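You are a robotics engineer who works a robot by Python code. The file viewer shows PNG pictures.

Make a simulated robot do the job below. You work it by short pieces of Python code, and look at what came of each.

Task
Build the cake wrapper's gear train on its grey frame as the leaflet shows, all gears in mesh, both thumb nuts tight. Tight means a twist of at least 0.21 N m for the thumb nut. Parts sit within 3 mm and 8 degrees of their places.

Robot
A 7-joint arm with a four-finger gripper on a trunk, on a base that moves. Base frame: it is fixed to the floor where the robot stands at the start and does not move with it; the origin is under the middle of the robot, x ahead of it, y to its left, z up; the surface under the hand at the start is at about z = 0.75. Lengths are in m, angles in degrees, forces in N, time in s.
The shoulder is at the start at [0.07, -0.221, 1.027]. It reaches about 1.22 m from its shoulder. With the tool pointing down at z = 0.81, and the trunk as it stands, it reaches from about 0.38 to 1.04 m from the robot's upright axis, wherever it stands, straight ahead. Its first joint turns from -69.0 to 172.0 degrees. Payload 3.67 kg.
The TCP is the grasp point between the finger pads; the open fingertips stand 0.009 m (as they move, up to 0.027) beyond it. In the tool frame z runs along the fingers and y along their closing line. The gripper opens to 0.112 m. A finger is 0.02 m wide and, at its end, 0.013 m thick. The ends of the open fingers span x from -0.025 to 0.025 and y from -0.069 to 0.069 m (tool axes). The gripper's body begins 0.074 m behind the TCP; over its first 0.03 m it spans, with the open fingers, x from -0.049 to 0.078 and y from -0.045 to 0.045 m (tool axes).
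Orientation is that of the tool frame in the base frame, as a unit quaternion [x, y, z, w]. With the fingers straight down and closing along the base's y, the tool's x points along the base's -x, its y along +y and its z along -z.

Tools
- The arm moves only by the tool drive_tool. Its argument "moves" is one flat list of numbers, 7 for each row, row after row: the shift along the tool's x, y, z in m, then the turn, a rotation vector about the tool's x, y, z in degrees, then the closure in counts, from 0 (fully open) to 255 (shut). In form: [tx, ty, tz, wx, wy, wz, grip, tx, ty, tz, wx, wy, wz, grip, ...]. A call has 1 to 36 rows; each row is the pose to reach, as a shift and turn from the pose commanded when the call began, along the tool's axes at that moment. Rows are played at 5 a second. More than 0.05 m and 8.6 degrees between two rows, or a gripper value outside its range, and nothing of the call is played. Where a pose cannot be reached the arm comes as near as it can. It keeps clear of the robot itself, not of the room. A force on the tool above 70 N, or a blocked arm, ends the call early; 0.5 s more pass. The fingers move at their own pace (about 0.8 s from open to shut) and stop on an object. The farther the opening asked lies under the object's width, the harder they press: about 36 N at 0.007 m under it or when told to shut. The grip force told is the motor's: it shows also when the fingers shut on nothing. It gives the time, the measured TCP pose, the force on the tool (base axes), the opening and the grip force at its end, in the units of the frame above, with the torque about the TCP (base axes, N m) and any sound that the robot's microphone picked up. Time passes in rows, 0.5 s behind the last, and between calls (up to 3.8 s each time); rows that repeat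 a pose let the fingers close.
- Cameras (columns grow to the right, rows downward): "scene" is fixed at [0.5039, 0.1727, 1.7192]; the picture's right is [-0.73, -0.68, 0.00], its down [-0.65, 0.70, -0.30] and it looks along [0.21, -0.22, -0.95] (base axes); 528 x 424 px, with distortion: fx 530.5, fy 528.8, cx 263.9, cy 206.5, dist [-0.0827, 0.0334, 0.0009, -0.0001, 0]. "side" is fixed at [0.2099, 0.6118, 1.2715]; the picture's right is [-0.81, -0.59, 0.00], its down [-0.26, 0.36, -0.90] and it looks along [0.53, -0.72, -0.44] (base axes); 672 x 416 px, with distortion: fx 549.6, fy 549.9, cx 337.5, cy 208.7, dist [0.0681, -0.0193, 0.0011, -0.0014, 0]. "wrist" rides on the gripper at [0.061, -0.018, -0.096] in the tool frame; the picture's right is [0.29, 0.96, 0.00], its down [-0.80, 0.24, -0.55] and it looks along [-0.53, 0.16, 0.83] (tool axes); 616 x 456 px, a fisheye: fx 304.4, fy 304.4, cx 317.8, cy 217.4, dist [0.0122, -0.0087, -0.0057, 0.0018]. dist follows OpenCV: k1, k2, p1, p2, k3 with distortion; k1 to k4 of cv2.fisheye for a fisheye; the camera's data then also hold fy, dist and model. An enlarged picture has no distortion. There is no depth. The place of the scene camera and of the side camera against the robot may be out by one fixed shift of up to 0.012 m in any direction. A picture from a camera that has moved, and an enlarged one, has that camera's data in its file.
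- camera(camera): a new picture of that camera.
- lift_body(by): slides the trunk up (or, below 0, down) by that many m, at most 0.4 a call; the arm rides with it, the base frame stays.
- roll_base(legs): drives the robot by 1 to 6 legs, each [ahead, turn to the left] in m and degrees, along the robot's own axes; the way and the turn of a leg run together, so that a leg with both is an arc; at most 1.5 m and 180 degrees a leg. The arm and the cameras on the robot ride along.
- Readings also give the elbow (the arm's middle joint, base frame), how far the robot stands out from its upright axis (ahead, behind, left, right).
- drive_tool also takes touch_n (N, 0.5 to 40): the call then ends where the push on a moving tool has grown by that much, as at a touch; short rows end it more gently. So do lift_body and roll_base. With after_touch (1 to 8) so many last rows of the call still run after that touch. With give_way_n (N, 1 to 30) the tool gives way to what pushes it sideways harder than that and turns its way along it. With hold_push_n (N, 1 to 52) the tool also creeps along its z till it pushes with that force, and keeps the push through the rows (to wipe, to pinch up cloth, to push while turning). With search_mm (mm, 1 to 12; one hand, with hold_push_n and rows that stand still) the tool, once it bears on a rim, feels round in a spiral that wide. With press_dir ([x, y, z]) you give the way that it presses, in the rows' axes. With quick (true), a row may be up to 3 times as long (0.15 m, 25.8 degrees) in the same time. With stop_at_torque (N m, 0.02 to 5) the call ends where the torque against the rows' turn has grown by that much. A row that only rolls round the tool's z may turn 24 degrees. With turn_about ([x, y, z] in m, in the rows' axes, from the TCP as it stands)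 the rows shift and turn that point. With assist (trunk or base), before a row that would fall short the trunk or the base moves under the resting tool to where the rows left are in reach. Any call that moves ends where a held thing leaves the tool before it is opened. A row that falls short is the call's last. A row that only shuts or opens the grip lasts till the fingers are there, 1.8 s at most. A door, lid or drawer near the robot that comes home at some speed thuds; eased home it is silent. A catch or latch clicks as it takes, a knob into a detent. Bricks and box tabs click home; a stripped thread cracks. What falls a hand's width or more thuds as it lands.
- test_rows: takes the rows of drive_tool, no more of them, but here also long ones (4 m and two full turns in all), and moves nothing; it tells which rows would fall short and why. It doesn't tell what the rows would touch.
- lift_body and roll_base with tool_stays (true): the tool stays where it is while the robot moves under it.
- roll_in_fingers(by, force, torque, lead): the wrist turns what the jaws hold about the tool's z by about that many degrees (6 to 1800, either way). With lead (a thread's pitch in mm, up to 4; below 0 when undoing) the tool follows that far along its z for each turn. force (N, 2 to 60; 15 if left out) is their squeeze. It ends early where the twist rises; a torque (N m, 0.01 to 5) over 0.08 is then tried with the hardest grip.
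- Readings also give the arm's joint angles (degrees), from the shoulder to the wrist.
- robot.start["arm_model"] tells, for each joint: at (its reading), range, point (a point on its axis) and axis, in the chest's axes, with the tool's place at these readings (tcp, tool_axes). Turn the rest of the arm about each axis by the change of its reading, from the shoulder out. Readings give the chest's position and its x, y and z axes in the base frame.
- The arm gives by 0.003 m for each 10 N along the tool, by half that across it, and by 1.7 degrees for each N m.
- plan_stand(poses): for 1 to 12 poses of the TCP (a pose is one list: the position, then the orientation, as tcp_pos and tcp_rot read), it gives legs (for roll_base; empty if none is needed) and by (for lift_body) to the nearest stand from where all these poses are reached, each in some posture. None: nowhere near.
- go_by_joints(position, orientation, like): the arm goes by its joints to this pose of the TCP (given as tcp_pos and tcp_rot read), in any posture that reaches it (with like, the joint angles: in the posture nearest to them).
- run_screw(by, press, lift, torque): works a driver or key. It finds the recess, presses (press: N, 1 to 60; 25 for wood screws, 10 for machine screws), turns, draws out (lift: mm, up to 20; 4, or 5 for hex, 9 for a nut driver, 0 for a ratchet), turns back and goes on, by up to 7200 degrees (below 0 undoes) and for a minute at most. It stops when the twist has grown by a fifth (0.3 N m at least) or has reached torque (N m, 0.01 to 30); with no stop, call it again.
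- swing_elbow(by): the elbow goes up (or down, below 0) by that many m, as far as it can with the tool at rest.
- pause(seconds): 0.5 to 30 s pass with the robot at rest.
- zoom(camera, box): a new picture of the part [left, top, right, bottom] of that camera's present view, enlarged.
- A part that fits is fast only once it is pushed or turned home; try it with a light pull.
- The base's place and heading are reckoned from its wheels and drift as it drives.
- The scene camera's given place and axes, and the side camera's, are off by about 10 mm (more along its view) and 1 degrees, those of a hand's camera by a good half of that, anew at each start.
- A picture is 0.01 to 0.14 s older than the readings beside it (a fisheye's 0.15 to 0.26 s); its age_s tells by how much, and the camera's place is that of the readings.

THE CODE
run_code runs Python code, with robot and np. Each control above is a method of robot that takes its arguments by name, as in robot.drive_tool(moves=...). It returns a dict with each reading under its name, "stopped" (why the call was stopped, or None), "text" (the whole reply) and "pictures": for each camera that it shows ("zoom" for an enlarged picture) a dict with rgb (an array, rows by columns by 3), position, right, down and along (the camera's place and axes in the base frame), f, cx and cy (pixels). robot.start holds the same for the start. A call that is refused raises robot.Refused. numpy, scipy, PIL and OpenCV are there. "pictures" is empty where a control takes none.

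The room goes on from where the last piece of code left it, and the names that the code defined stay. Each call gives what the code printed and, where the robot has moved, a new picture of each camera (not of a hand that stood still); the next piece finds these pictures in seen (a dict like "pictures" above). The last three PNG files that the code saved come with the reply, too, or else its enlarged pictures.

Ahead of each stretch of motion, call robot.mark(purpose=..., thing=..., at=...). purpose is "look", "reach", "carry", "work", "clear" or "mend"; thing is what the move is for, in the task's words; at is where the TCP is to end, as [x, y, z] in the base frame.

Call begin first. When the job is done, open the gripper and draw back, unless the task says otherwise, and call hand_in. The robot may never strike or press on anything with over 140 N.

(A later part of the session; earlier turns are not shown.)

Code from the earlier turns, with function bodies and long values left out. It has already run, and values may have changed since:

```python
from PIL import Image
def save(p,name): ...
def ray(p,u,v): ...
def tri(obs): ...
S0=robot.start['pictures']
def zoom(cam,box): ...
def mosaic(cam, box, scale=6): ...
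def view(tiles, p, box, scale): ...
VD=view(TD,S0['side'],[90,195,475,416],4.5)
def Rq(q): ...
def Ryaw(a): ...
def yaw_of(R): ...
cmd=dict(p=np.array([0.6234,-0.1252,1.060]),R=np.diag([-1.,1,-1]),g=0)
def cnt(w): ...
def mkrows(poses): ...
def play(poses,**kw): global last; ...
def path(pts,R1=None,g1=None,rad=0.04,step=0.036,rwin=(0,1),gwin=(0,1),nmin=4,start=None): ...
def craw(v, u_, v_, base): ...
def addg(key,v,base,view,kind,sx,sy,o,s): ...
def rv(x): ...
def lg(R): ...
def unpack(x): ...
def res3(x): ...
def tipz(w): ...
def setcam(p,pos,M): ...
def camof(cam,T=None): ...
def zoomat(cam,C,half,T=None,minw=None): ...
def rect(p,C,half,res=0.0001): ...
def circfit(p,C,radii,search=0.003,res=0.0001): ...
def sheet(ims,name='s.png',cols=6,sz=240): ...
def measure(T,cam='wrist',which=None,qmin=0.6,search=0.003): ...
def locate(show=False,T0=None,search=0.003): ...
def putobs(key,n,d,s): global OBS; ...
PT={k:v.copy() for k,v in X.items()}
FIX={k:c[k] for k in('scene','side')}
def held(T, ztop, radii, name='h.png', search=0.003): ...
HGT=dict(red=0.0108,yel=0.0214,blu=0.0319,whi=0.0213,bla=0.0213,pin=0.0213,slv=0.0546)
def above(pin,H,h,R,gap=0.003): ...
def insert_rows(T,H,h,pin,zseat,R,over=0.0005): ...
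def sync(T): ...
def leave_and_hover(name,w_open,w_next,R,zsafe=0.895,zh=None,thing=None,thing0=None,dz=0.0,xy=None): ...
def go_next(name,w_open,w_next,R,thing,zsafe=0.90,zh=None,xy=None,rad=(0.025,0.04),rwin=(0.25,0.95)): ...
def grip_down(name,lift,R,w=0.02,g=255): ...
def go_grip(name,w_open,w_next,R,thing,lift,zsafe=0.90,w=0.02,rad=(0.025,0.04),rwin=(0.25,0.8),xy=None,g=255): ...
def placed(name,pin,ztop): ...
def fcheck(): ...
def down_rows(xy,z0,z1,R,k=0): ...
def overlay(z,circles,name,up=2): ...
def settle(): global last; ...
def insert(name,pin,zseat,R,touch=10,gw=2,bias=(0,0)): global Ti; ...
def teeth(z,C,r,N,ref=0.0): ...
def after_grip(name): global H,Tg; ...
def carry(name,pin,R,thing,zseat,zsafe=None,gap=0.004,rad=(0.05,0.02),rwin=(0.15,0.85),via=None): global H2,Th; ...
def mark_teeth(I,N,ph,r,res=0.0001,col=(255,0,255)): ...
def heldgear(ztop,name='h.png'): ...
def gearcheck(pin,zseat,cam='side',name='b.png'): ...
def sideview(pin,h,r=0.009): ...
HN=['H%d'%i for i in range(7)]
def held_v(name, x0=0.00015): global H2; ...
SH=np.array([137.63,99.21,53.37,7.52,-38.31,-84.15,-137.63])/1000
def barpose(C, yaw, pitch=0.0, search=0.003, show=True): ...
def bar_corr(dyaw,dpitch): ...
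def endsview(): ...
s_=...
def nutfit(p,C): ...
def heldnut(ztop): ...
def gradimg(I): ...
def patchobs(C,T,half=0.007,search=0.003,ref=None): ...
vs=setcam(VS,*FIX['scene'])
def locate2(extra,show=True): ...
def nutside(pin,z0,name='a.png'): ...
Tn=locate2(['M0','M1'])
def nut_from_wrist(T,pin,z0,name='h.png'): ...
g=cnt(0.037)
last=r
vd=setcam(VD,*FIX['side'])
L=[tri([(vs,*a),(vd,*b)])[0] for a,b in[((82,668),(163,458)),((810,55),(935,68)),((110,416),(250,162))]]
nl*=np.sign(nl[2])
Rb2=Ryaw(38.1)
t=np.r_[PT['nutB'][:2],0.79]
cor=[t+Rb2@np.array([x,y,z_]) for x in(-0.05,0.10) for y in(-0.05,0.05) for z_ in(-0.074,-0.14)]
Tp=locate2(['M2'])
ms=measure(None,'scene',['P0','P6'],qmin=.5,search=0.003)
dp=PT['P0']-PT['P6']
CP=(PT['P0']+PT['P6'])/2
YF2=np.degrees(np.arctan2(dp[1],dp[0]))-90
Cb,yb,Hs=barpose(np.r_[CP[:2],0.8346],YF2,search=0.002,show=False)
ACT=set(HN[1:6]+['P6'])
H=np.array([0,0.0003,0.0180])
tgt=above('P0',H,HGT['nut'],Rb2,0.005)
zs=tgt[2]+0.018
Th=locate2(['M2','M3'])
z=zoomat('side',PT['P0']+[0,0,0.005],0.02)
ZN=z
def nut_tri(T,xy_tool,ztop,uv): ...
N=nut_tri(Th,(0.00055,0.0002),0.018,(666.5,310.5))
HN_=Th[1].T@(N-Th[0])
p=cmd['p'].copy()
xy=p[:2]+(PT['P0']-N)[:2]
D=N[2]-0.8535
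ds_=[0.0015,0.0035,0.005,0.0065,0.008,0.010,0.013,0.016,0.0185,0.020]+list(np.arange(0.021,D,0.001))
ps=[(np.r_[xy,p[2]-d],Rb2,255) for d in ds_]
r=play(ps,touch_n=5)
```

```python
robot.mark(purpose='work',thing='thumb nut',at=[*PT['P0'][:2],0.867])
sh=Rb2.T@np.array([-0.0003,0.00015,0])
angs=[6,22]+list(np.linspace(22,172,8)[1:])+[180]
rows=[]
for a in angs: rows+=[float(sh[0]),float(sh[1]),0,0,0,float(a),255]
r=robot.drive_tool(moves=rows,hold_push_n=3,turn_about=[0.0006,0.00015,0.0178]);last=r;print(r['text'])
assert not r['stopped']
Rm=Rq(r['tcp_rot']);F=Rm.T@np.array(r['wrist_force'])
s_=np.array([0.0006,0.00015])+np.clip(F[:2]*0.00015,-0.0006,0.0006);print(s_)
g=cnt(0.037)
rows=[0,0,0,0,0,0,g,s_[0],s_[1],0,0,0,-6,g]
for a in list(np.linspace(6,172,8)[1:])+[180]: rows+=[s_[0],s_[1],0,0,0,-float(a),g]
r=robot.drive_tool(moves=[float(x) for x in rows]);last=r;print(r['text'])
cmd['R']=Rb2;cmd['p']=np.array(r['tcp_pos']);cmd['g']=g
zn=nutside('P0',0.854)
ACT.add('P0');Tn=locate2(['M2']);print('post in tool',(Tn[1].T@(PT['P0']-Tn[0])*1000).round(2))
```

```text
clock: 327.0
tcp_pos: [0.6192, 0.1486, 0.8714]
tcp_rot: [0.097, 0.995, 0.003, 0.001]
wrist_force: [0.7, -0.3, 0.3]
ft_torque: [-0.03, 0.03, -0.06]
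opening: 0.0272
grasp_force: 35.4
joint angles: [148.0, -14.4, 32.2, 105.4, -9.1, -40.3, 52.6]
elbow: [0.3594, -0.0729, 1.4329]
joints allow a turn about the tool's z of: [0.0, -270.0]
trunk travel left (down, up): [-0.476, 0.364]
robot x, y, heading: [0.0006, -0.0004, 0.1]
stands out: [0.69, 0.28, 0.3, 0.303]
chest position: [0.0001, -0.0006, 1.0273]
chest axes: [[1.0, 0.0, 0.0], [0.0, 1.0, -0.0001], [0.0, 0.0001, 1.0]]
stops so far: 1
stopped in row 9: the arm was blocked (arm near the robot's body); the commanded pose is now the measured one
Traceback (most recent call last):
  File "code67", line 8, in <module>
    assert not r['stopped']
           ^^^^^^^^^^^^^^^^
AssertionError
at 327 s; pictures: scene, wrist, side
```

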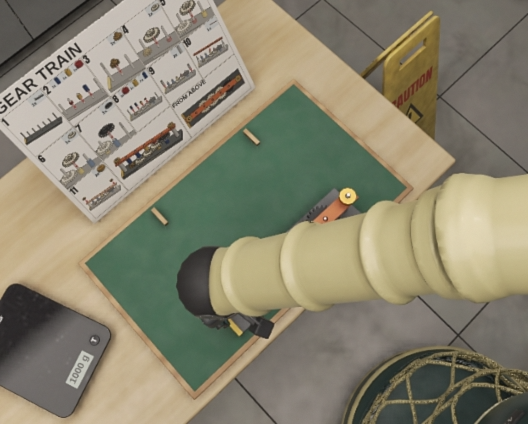

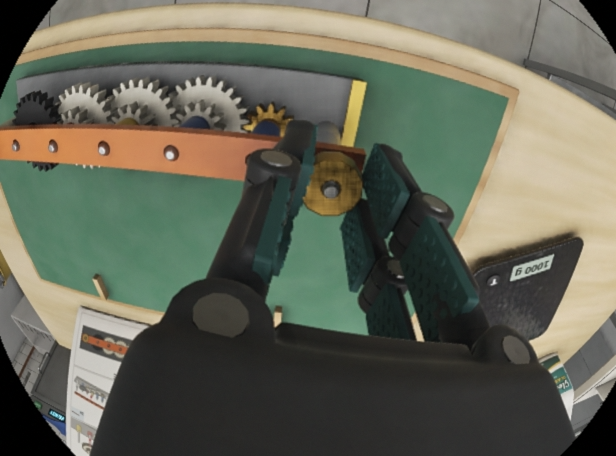

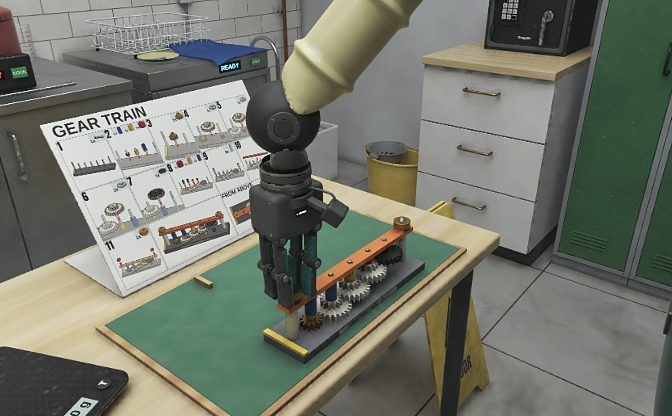

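```python
Rm=Rq(r['tcp_rot']);y0=yaw_of(Rm);print(y0,np.degrees(Rm[:2,2]))
cmd['R']=Rm;cmd['p']=np.array(r['tcp_pos'])
ACT.add('P0');Tn=locate2(['M3']);pt=Tn[1].T@(PT['P0']-Tn[0]);print('post in tool',(pt*1000).round(2))
s_=0.5*(np.array([0.0006,0.00015])+np.clip(pt[:2],-.001,.001))
g=cnt(0.037)
rows=[0,0,0,0,0,0,g,s_[0],s_[1],0,0,0,-6,g]
for a in list(np.linspace(6,202,10)[1:])+[210]: rows+=[s_[0],s_[1],0,0,0,-float(a),g]
rows=[float(x) for x in rows]
t=robot.test_rows(moves=rows)['text'];print(t);assert 'every row' in t
r=robot.drive_tool(moves=rows);last=r;print(r['text'])
cmd['R']=Ryaw(y0+210);cmd['p']=np.array(r['tcp_pos']);cmd['g']=g
Tn=locate2([]);print('post in tool',(Tn[1].T@(PT['P0']-Tn[0])*1000).round(2))
nut_from_wrist(Tn,'P0',0.8542)
z=zoomat('side',np.r_[PT['P0'][:2],0.845],0.02);overlay(z,[(np.r_[PT['P0'][:2],0.8542],0.0149)],'a.png')
```

```text
-101.13629702999137 [0.1474 0.3311]
M3 0.96; seen {'H2': 0.1, 'H3': 0.2, 'H4': 0.2, 'H5': 0.2, 'P0': 0.7, 'M3': 0.8}
tool [0.6201 0.1481 0.8718] yaw -101.38 tilt [0.24 0.07] | vs cmd [ 0.87 -0.46  0.4 ] | vs reading [ 0.87 -0.46  0.4 ]
post in tool [ 0.64  0.27 14.98]
every row is in reach
clock: 330.1
tcp_pos: [0.6186, 0.1479, 0.8712]
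tcp_rot: [0.986, 0.165, 0.002, -0.001]
wrist_force: [-0.3, 0.6, -0.5]
ft_torque: [-0.05, 0.0, 0.02]
opening: 0.0371
grasp_force: 0.0
joint angles: [120.7, 10.7, 63.9, 105.4, -63.7, -65.2, -117.1]
elbow: [0.5243, -0.2842, 1.2789]
joints allow a turn about the tool's z of: [210.0, -60.0]
trunk travel left (down, up): [-0.476, 0.364]
robot x, y, heading: [0.0006, -0.0004, 0.1]
stands out: [0.696, 0.28, 0.3, 0.366]
chest position: [0.0001, -0.0008, 1.0274]
chest axes: [[1.0, 0.0, 0.0], [0.0, 1.0, 0.0001], [0.0, -0.0001, 1.0]]
stops so far: 1
seen {'H4': 0.3, 'H5': 0.6, 'P0': 0.9}
tool [0.6188 0.1486 0.8703] yaw 108.17 tilt [0.19 0.11] | vs cmd [ 0.2   0.72 -0.9 ] | vs reading [ 0.2   0.72 -0.9 ]
post in tool [ 0.65  0.32 13.48]
at 330 s; pictures: scene, wrist, side, s.png, h.png, a.png
```

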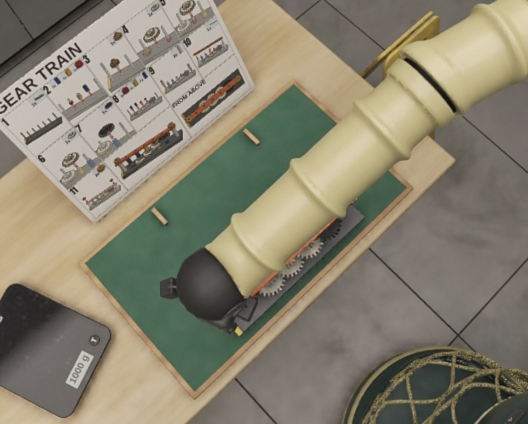

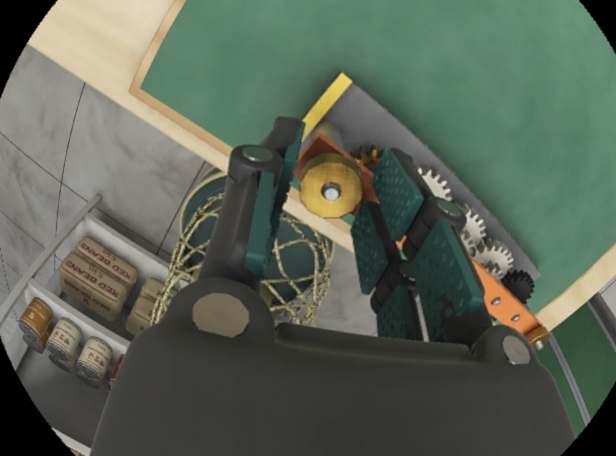

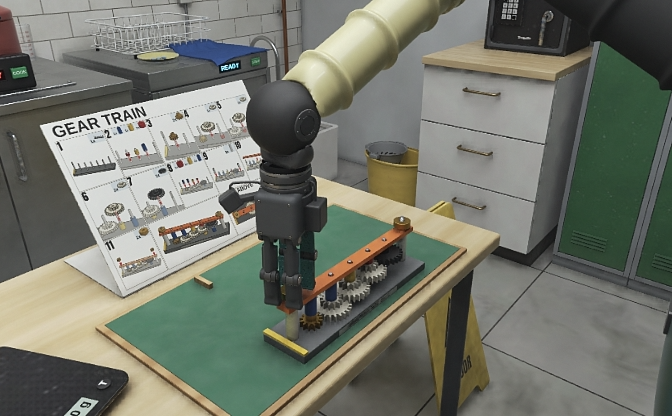

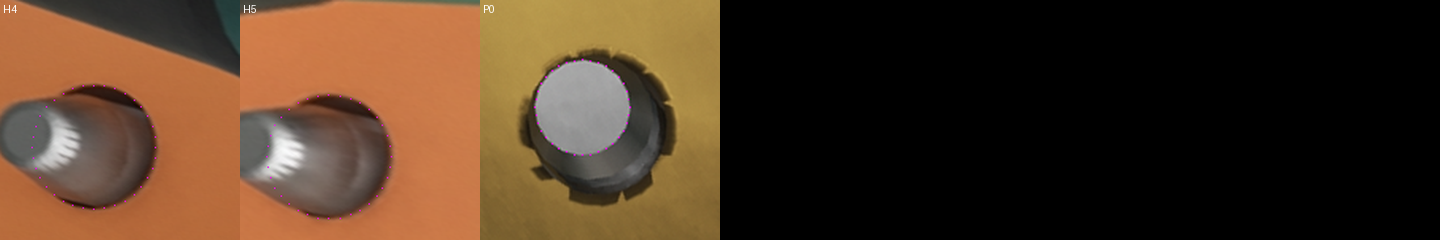

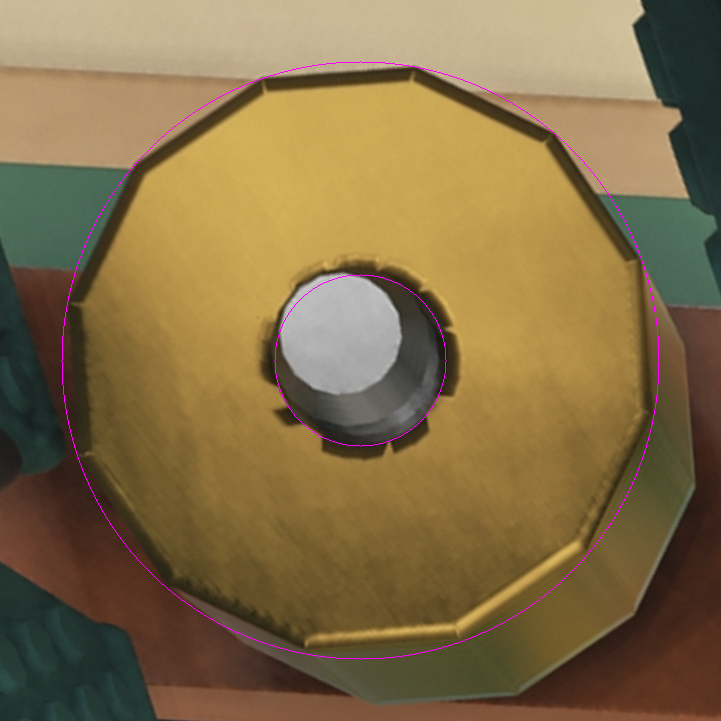

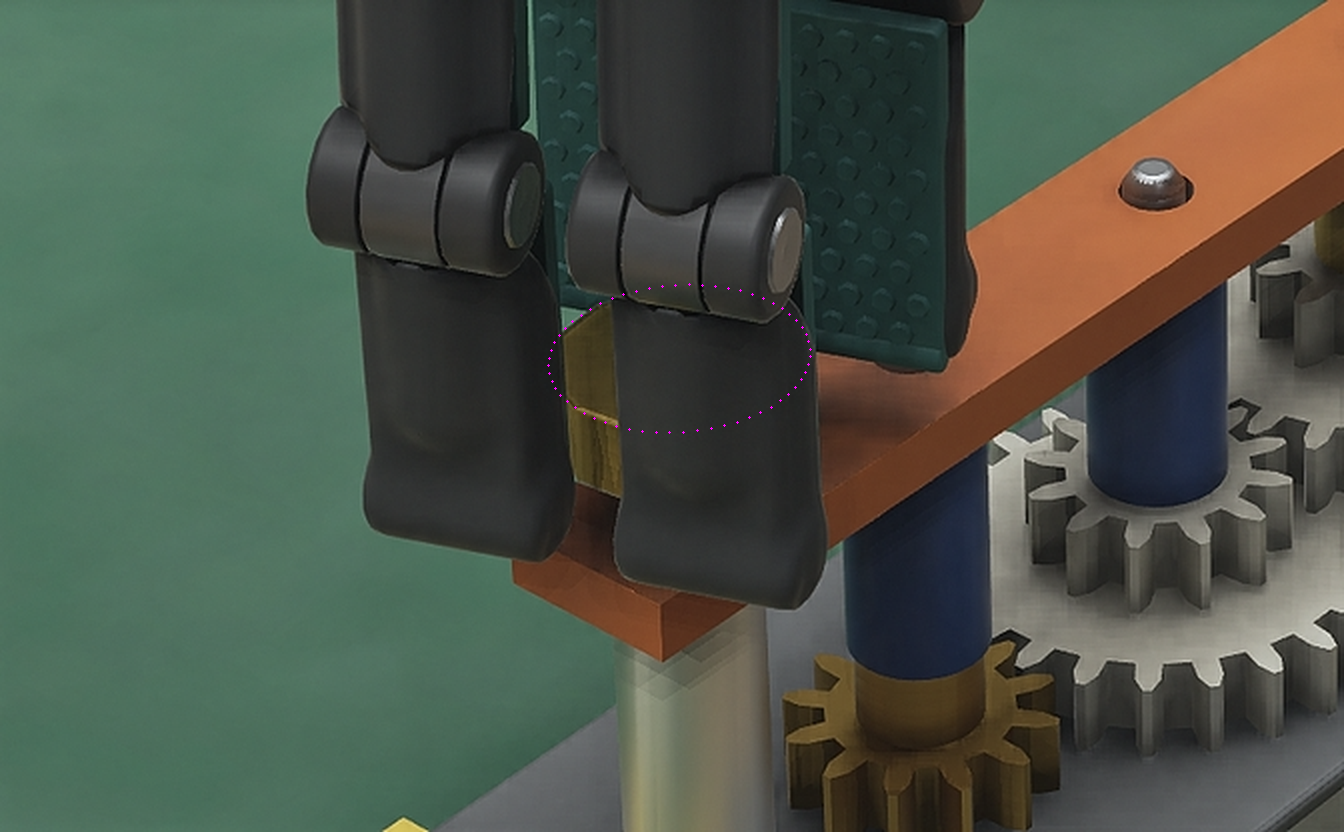

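```python
r=robot.roll_in_fingers(by=1800,force=20,torque=0.3,lead=1.25);last=r;print(r['text'])
z=zoomat('side',np.r_[PT['P0'][:2],0.845],0.02);overlay(z,[(np.r_[PT['P0'][:2],0.8498],0.0149)],'a.png')
z=zoom('wrist',[230,110,430,310]);save(z,'w.png')
```

```text
clock: 394.7
tcp_pos: [0.6191, 0.1499, 0.8659]
tcp_rot: [-0.158, 0.987, 0.0, 0.008]
wrist_force: [0.8, 0.6, 0.1]
mean force: [0.06, -0.03, -0.78]
ft_torque: [0.0, -0.02, 0.0]
opening: 0.041
grasp_force: 0.0
joint angles: [145.9, -11.8, 34.7, 105.9, -16.9, -39.9, 29.8]
elbow: [0.3778, -0.0946, 1.4265]
trunk travel left (down, up): [-0.476, 0.364]
robot x, y, heading: [0.0006, -0.0004, 0.1]
stands out: [0.685, 0.28, 0.3, 0.301]
chest position: [0.0001, -0.0005, 1.0278]
chest axes: [[1.0, 0.0, 0.0], [0.0, 1.0, -0.0003], [0.0, 0.0003, 1.0]]
stops so far: 1
fingers rolled: 1080.0
strokes: 7
at 395 s; pictures: scene, wrist, side, a.png, w.png
```

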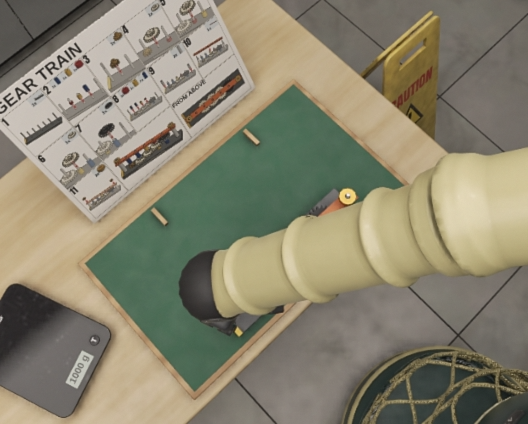

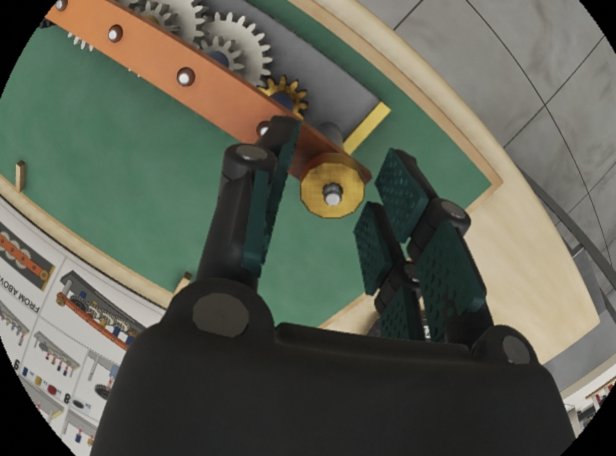

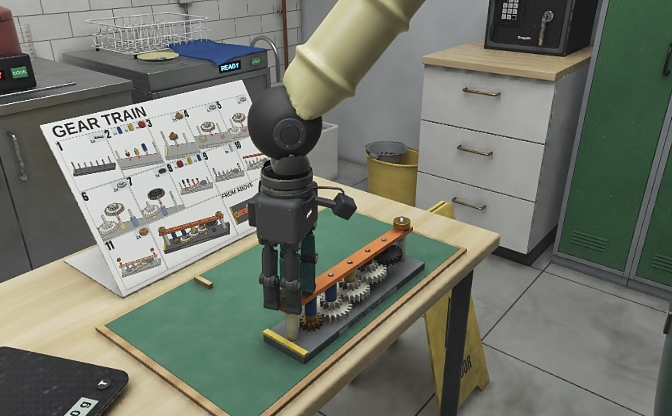

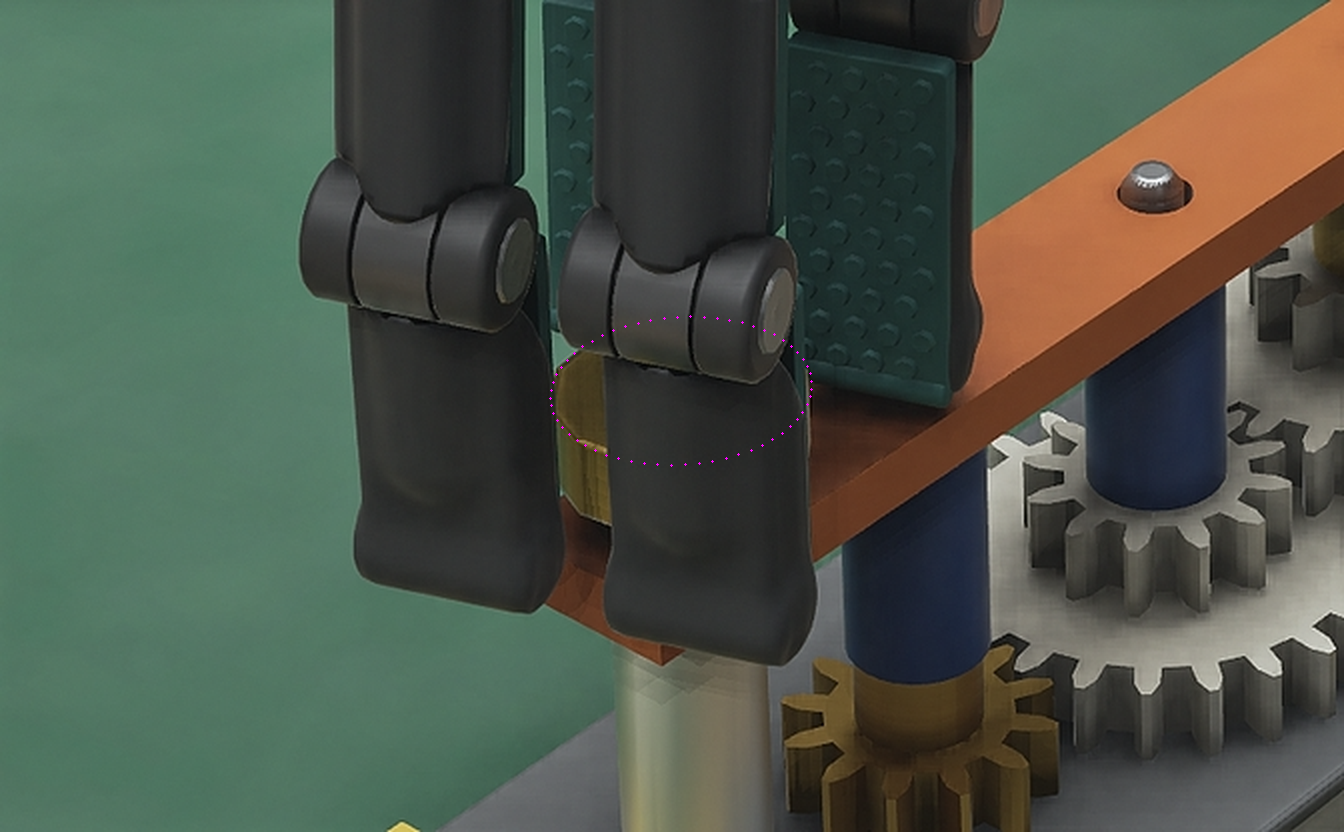

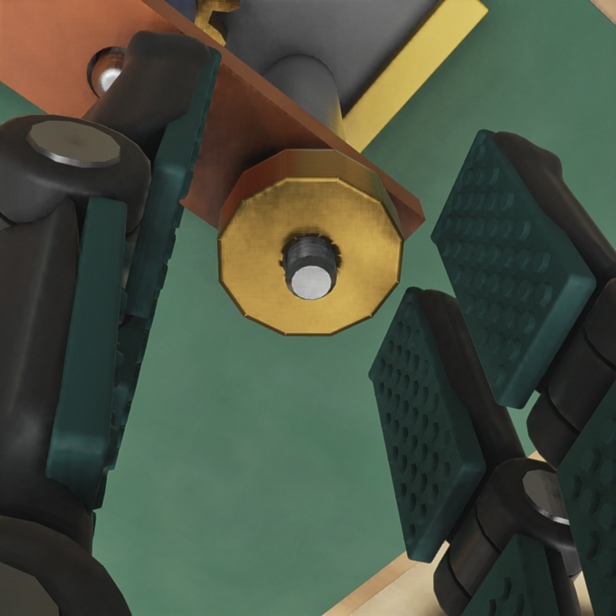

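```python
cmd['R']=Rq(r['tcp_rot']);cmd['p']=np.array(r['tcp_pos'])
ms=measure(None,'side',['P0','P6'],qmin=.3,search=0.002)
for n in ms: print(n,(ms[n]['X']-PT[n])*1000,ms[n]['q'])
Tn=locate2(['M3']);pt=Tn[1].T@(PT['P0']-Tn[0]);print('post in tool',(pt*1000).round(2))
print('tips z',Tn[0][2]-0.0268)
nut_from_wrist(Tn,'P0',0.8505)
```

```text
P6 [-0.1442  0.6503  0.    ] 0.7638888888888888
M3 0.96; seen {'H2': 0.1, 'H3': 0.2, 'H4': 0.1, 'P0': 0.1, 'M3': 0.2}
tool [0.6203 0.148  0.8659] yaw -71.83 tilt [0.93 0.09] | vs cmd [ 1.16 -1.87  0.03] | vs reading [ 1.16 -1.87  0.03]
post in tool [0.66 0.74 9.1 ]
tips z 0.83912556674833
at 395 s; pictures: s.png, h.png
```

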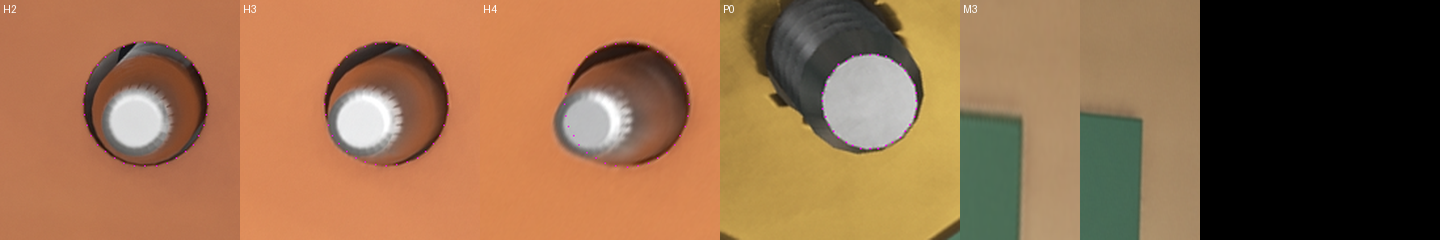

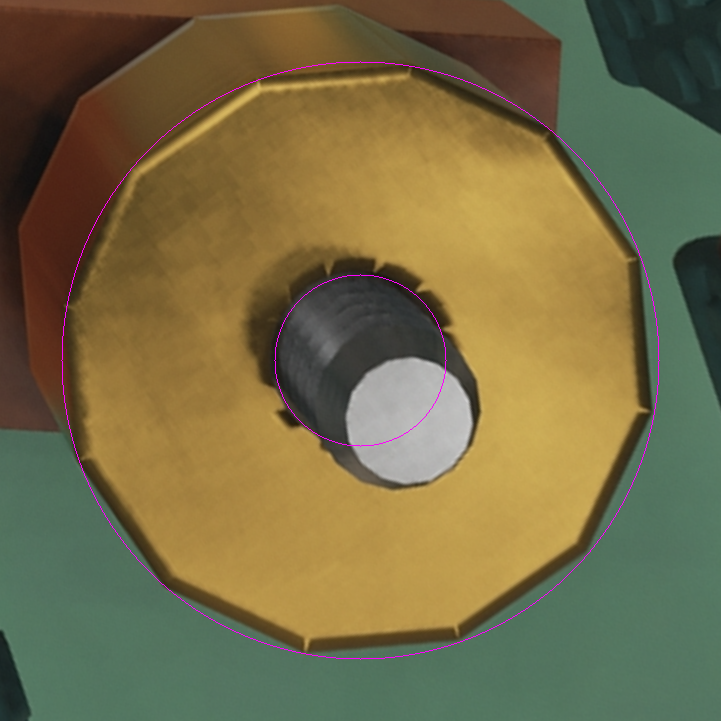

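```python
cmd['p']=Tn[0].copy();cmd['R']=Tn[1].copy();g=cnt(0.041)
y0=yaw_of(Tn[1]);t=np.r_[PT['P0'][:2],Tn[0][2]+0.0022]
ps=[(t,Ryaw(y0+6),g)]+[(t,Ryaw(y0+a),g) for a in list(np.linspace(6,172,9)[1:])+[180]]
tt=robot.test_rows(moves=mkrows(ps))['text'];print(tt);assert 'every row' in tt
play(ps)
r=robot.roll_in_fingers(by=720,force=20,torque=0.3,lead=1.25);last=r;print(r['text'])
z=zoomat('side',np.r_[PT['P0'][:2],0.845],0.02);overlay(z,[(np.r_[PT['P0'][:2],0.8498],0.0149)],'a.png')
z=zoom('wrist',[230,110,430,310]);save(z,'w.png')
```

```text
would fall short: row 10 (row 10: the arm would meet the robot's body; short by 0.001 m and 34.0 degrees; another posture of the arm reaches the last pose; with assist the robot looks for a place from which the rows are in reach)
Traceback (most recent call last):
  File "code71", line 5, in <module>
    tt=robot.test_rows(moves=mkrows(ps))['text'];print(tt);assert 'every row' in tt
                                                                  ^^^^^^^^^^^^^^^^^
AssertionError
at 395 s; pictures: scene, wrist, side
```

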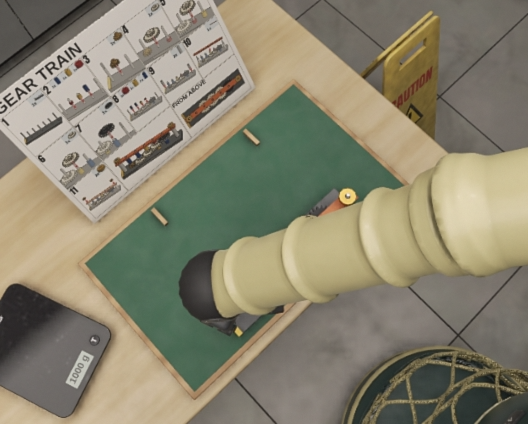

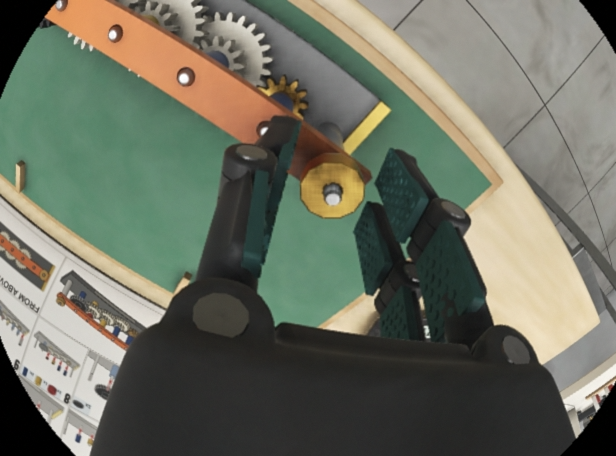

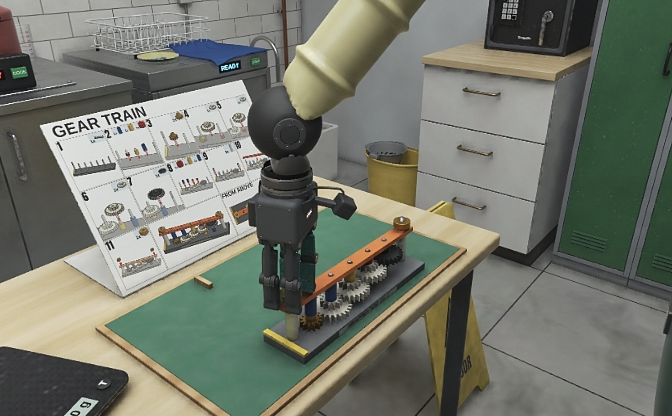

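```python
ps=[(t,Ryaw(y0+6),g)]+[(t,Ryaw(y0+a),g) for a in list(np.linspace(6,170,9)[1:])+[178]]
print(np.array(mkrows(ps)).reshape(-1,7))
tt=robot.test_rows(moves=mkrows(ps))['text'];print(tt);assert 'every row' in tt
play(ps)
r=robot.roll_in_fingers(by=720,force=20,torque=0.3,lead=1.25);last=r;print(r['text'])
z=zoomat('side',np.r_[PT['P0'][:2],0.845],0.02);overlay(z,[(np.r_[PT['P0'][:2],0.8498],0.0149)],'a.png')
z=zoom('wrist',[230,110,430,310]);save(z,'w.png')
```

```text
[[   0.0005    0.0007   -0.0022   -0.2497    0.9057   -6.0015  161.6518]
 [   0.0005    0.0007   -0.0022   -0.4104    0.854   -26.501   161.6518]
 [   0.0005    0.0007   -0.0022   -0.5666    0.7823  -47.0005  161.6518]
 [   0.0005    0.0007   -0.0022   -0.7182    0.6896  -67.5     161.6518]
 [   0.0005    0.0007   -0.0022   -0.8649    0.5743  -87.9995  161.6518]
 [   0.0005    0.0007   -0.0022   -1.006     0.434  -108.4989  161.6518]
 [   0.0005    0.0007   -0.0022   -1.1409    0.2652 -128.9981  161.6518]
 [   0.0005    0.0007   -0.0022   -1.2683    0.0628 -149.4973  161.6518]
 [   0.0005    0.0007   -0.0022   -1.3868   -0.1805 -169.9962  161.6518]
 [   0.0005    0.0007   -0.0022   -1.4301   -0.2888 -177.9957  161.6518]]
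every row is in reach
{'stopped': None, 'clock': 397.1, 'tcp_pos': [0.6166, 0.1493, 0.8673], 'wrist_force': [-0.5, -0.2, 0.6], 'ft_torque': [-0.01, 0.03, -0.02], 'opening': 0.041, 'grasp_force': 0.1} rot err [0.08 0.24 0.38] pos err mm [-3.   0.8 -0.8]
clock: 422.6
tcp_pos: [0.6202, 0.1488, 0.8666]
tcp_rot: [0.998, 0.059, -0.004, 0.0]
wrist_force: [-0.1, -0.1, 0.7]
mean force: [-0.2, 0.15, 0.24]
ft_torque: [0.0, -0.01, 0.01]
opening: 0.041
grasp_force: 0.1
joint angles: [118.3, 11.5, 66.0, 105.1, -65.3, -67.5, -104.2]
elbow: [0.5331, -0.2935, 1.2586]
trunk travel left (down, up): [-0.476, 0.364]
robot x, y, heading: [0.0006, -0.0004, 0.1]
stands out: [0.706, 0.28, 0.3, 0.37]
chest position: [0.0003, -0.0009, 1.0273]
chest axes: [[1.0, 0.0, -0.0002], [0.0, 1.0, 0.0002], [0.0002, -0.0002, 1.0]]
stops so far: 1
fingers rolled: 224.0
strokes: 4
stopped: the twist at the wrist rose to the torque asked for
at 423 s; pictures: scene, wrist, side, a.png, w.png
```

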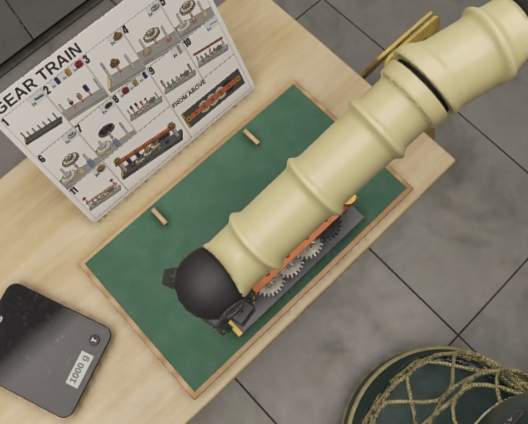

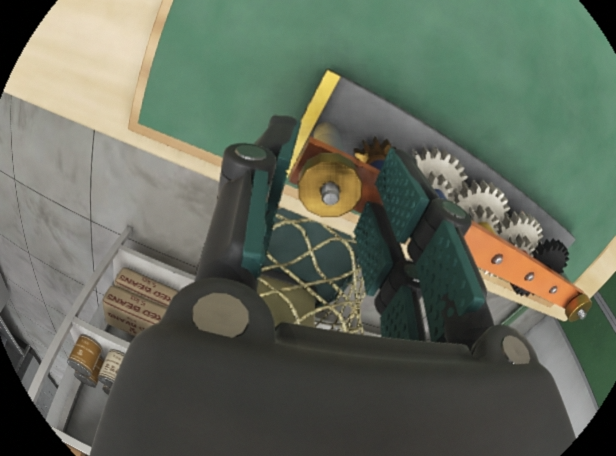

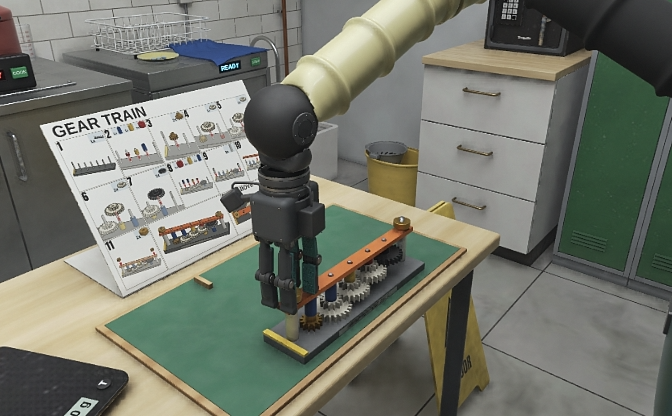

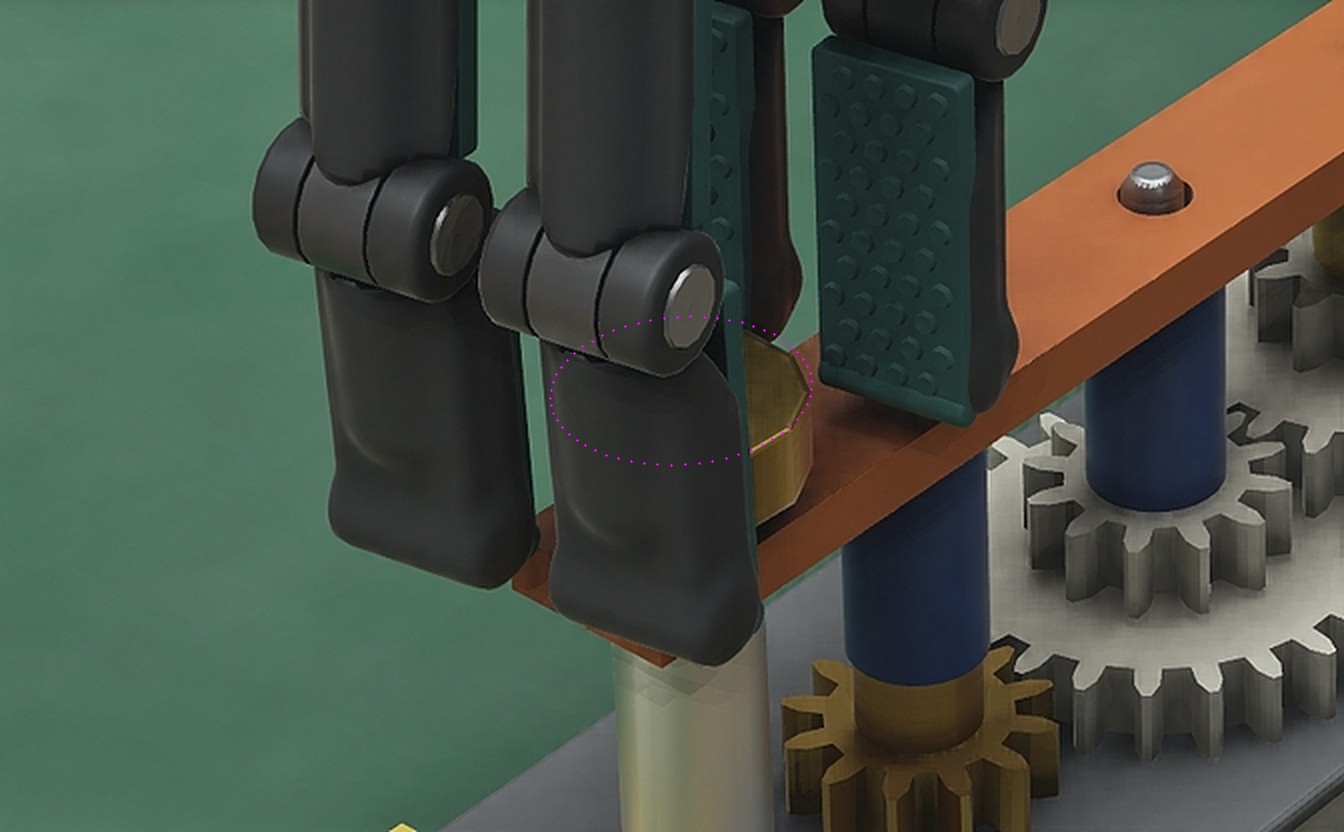

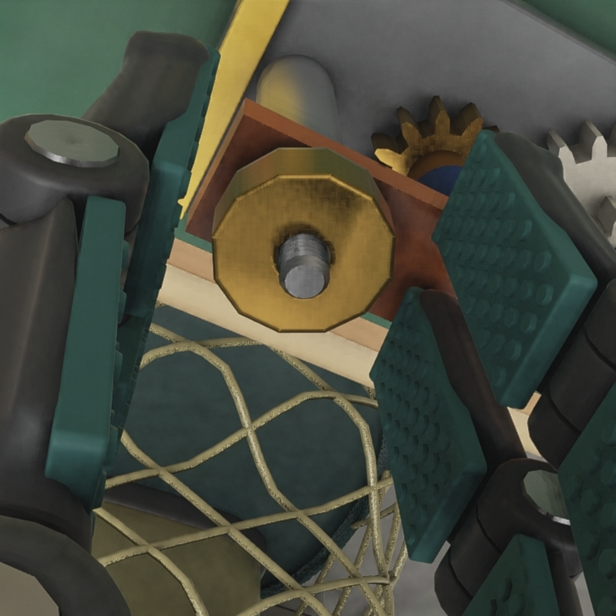

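```python
cmd['R']=Rq(r['tcp_rot']);cmd['p']=np.array(r['tcp_pos']);cmd['g']=cnt(0.041)
p=cmd['p'].copy();end=np.array([0.62,-0.11,1.05])
ps=path([np.r_[p[:2],0.95],end],Ryaw(20),0,rad=[0.045],rwin=(0.2,1),gwin=(0.3,0.8))
tt=robot.test_rows(moves=mkrows(ps))['text'];print(tt);assert 'every row' in tt
robot.mark(purpose='clear',thing='gear train',at=list(end))
play(ps)
TD2=mosaic('side',[250,200,440,375]);V2=view(TD2,S0['side'],[250,200,440,375],6);save(V2,'a.png')
TS2=mosaic('scene',[195,170,380,345]);V3=view(TS2,S0['scene'],[195,170,380,345],6);save(V3,'b.png')
ms=measure(None,'scene',['P0','P6'],qmin=.5,search=0.004)
for n in ms: print(n,((ms[n]['X']-PT[n])*1000).round(2));PT[n]=ms[n]['X']
dp=PT['P0']-PT['P6'];CP=(PT['P0']+PT['P6'])/2;YF2=np.degrees(np.arctan2(dp[1],dp[0]))-90;print(CP,YF2)
Cb,yb,Hs=barpose(np.r_[CP[:2],0.8346],YF2,search=0.002,show=False)
ims=[]
for pin in('P0','P6'):
    z=zoomat('side',np.r_[PT[pin][:2],0.845],0.02)
    overlay(z,[(np.r_[PT[pin][:2],0.8346+0.0153],0.0149)],'tmp.png');ims.append(np.array(Image.open('tmp.png'))[200:620,400:950])
Image.fromarray(np.hstack(ims)).save('c.png')
import os;os.remove('tmp.png')
```

```text
every row is in reach
{'stopped': None, 'clock': 426.9, 'tcp_pos': [0.619, -0.1111, 1.0505], 'wrist_force': [-0.2, 0.3, -0.3], 'ft_torque': [0.0, -0.03, -0.01], 'opening': 0.1104, 'grasp_force': 0.1} rot err [ 0.09 -0.07 -0.37] pos err mm [-1.  -1.1  0.5]
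P0 [-0.33  0.79  0.  ]
P6 [-0.13  0.8   0.  ]
[0.6113 0.0119 0.8568] -3.2877982028338835
bar seen [('sc', 1, 0.4), ('sc', 2, 0.1), ('sc', 3, 0.6), ('sc', 4, 0.4), ('sc', 5, 0.6), ('si', 1, 0.1), ('si', 2, 0.7), ('si', 3, 0.3), ('si', 4, 0.2)]
bar [0.611  0.0117 0.8346] yaw -3.41 pitch -0.00
at 427 s; pictures: scene, wrist, side, a.png, b.png, c.png
```

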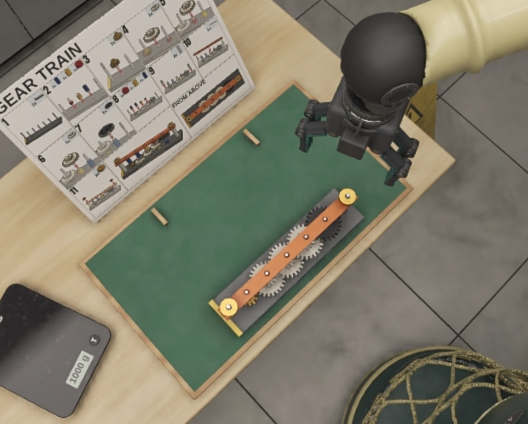

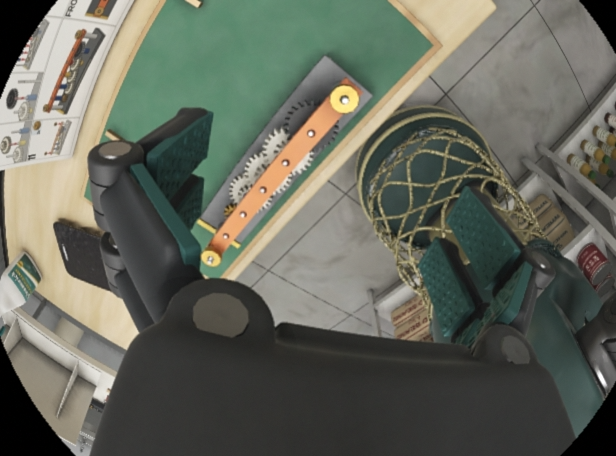

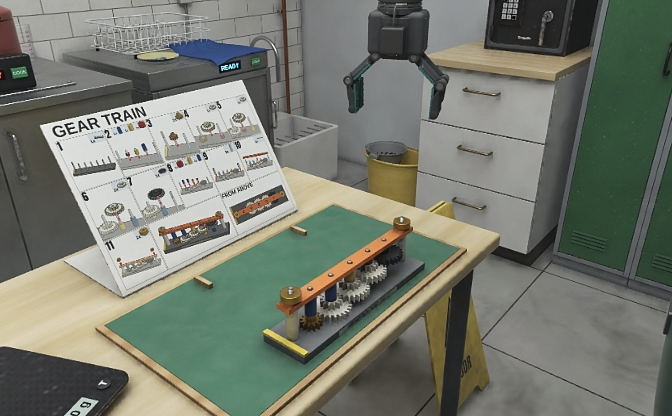

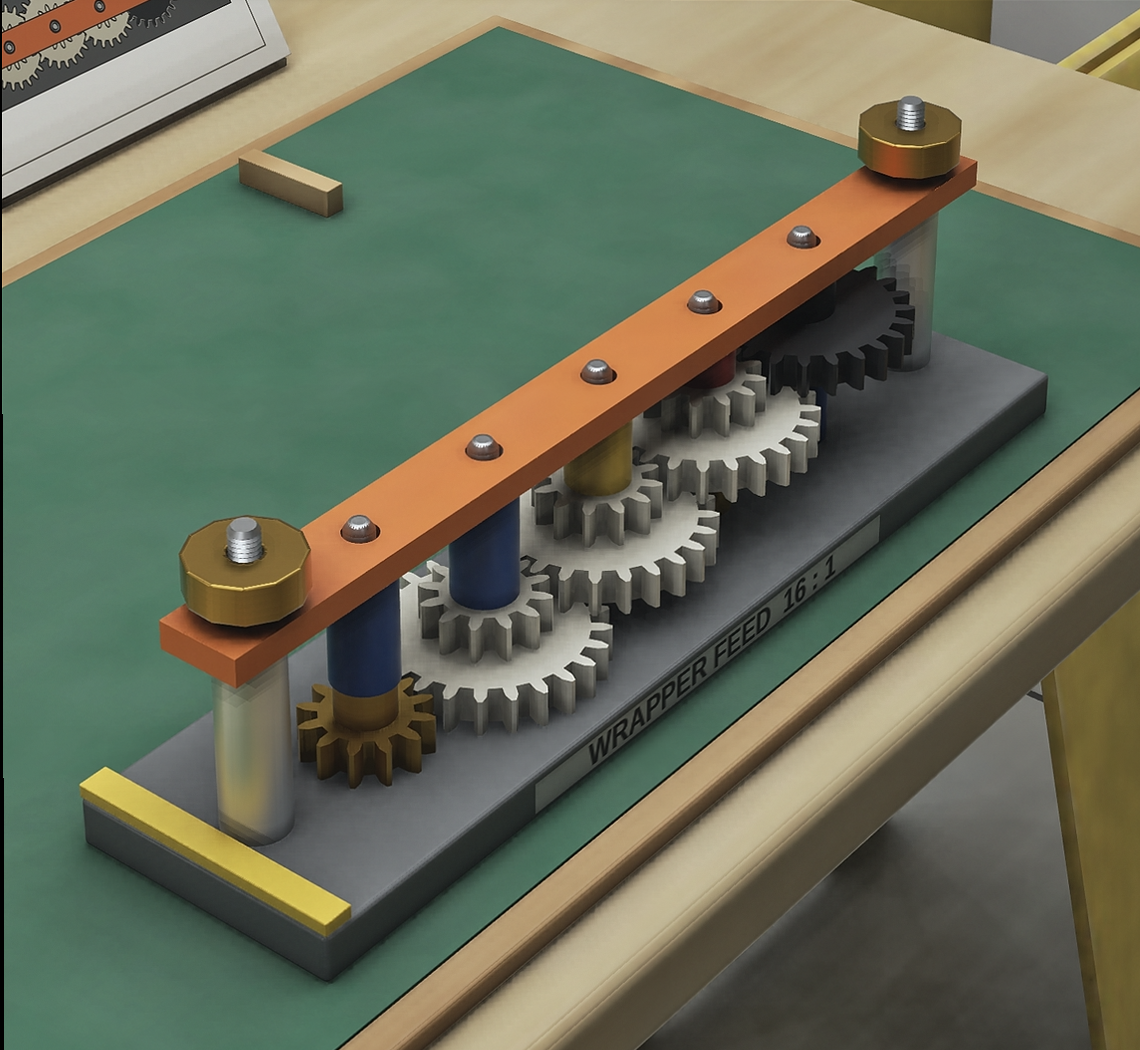

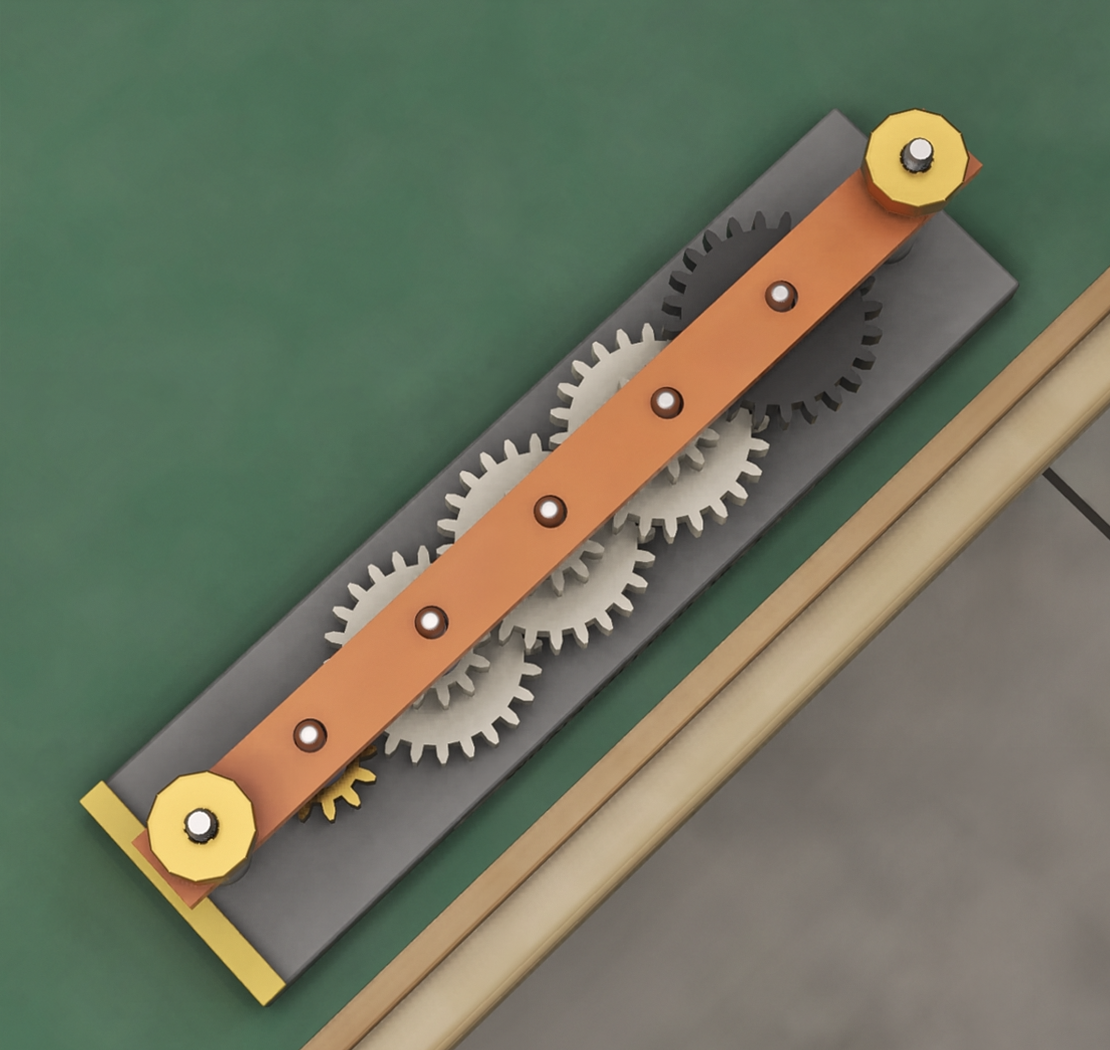

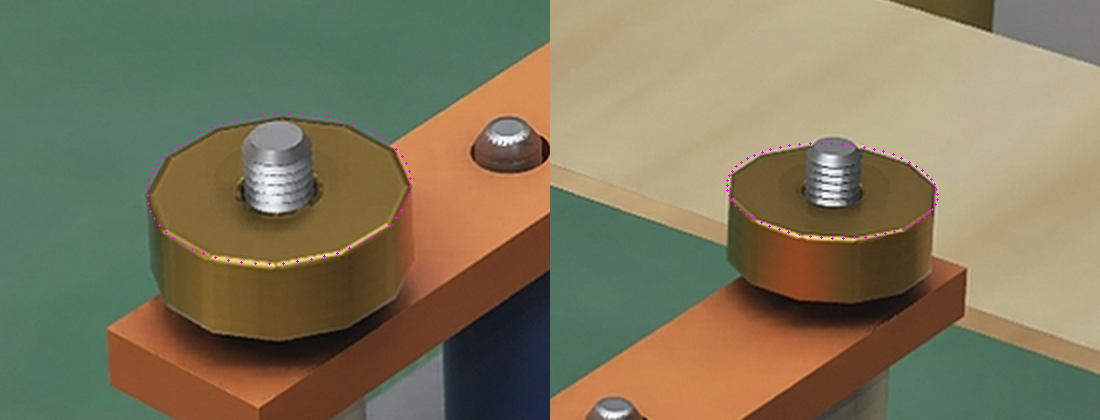

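Request:
hand_in()

```text
Handed in.
```

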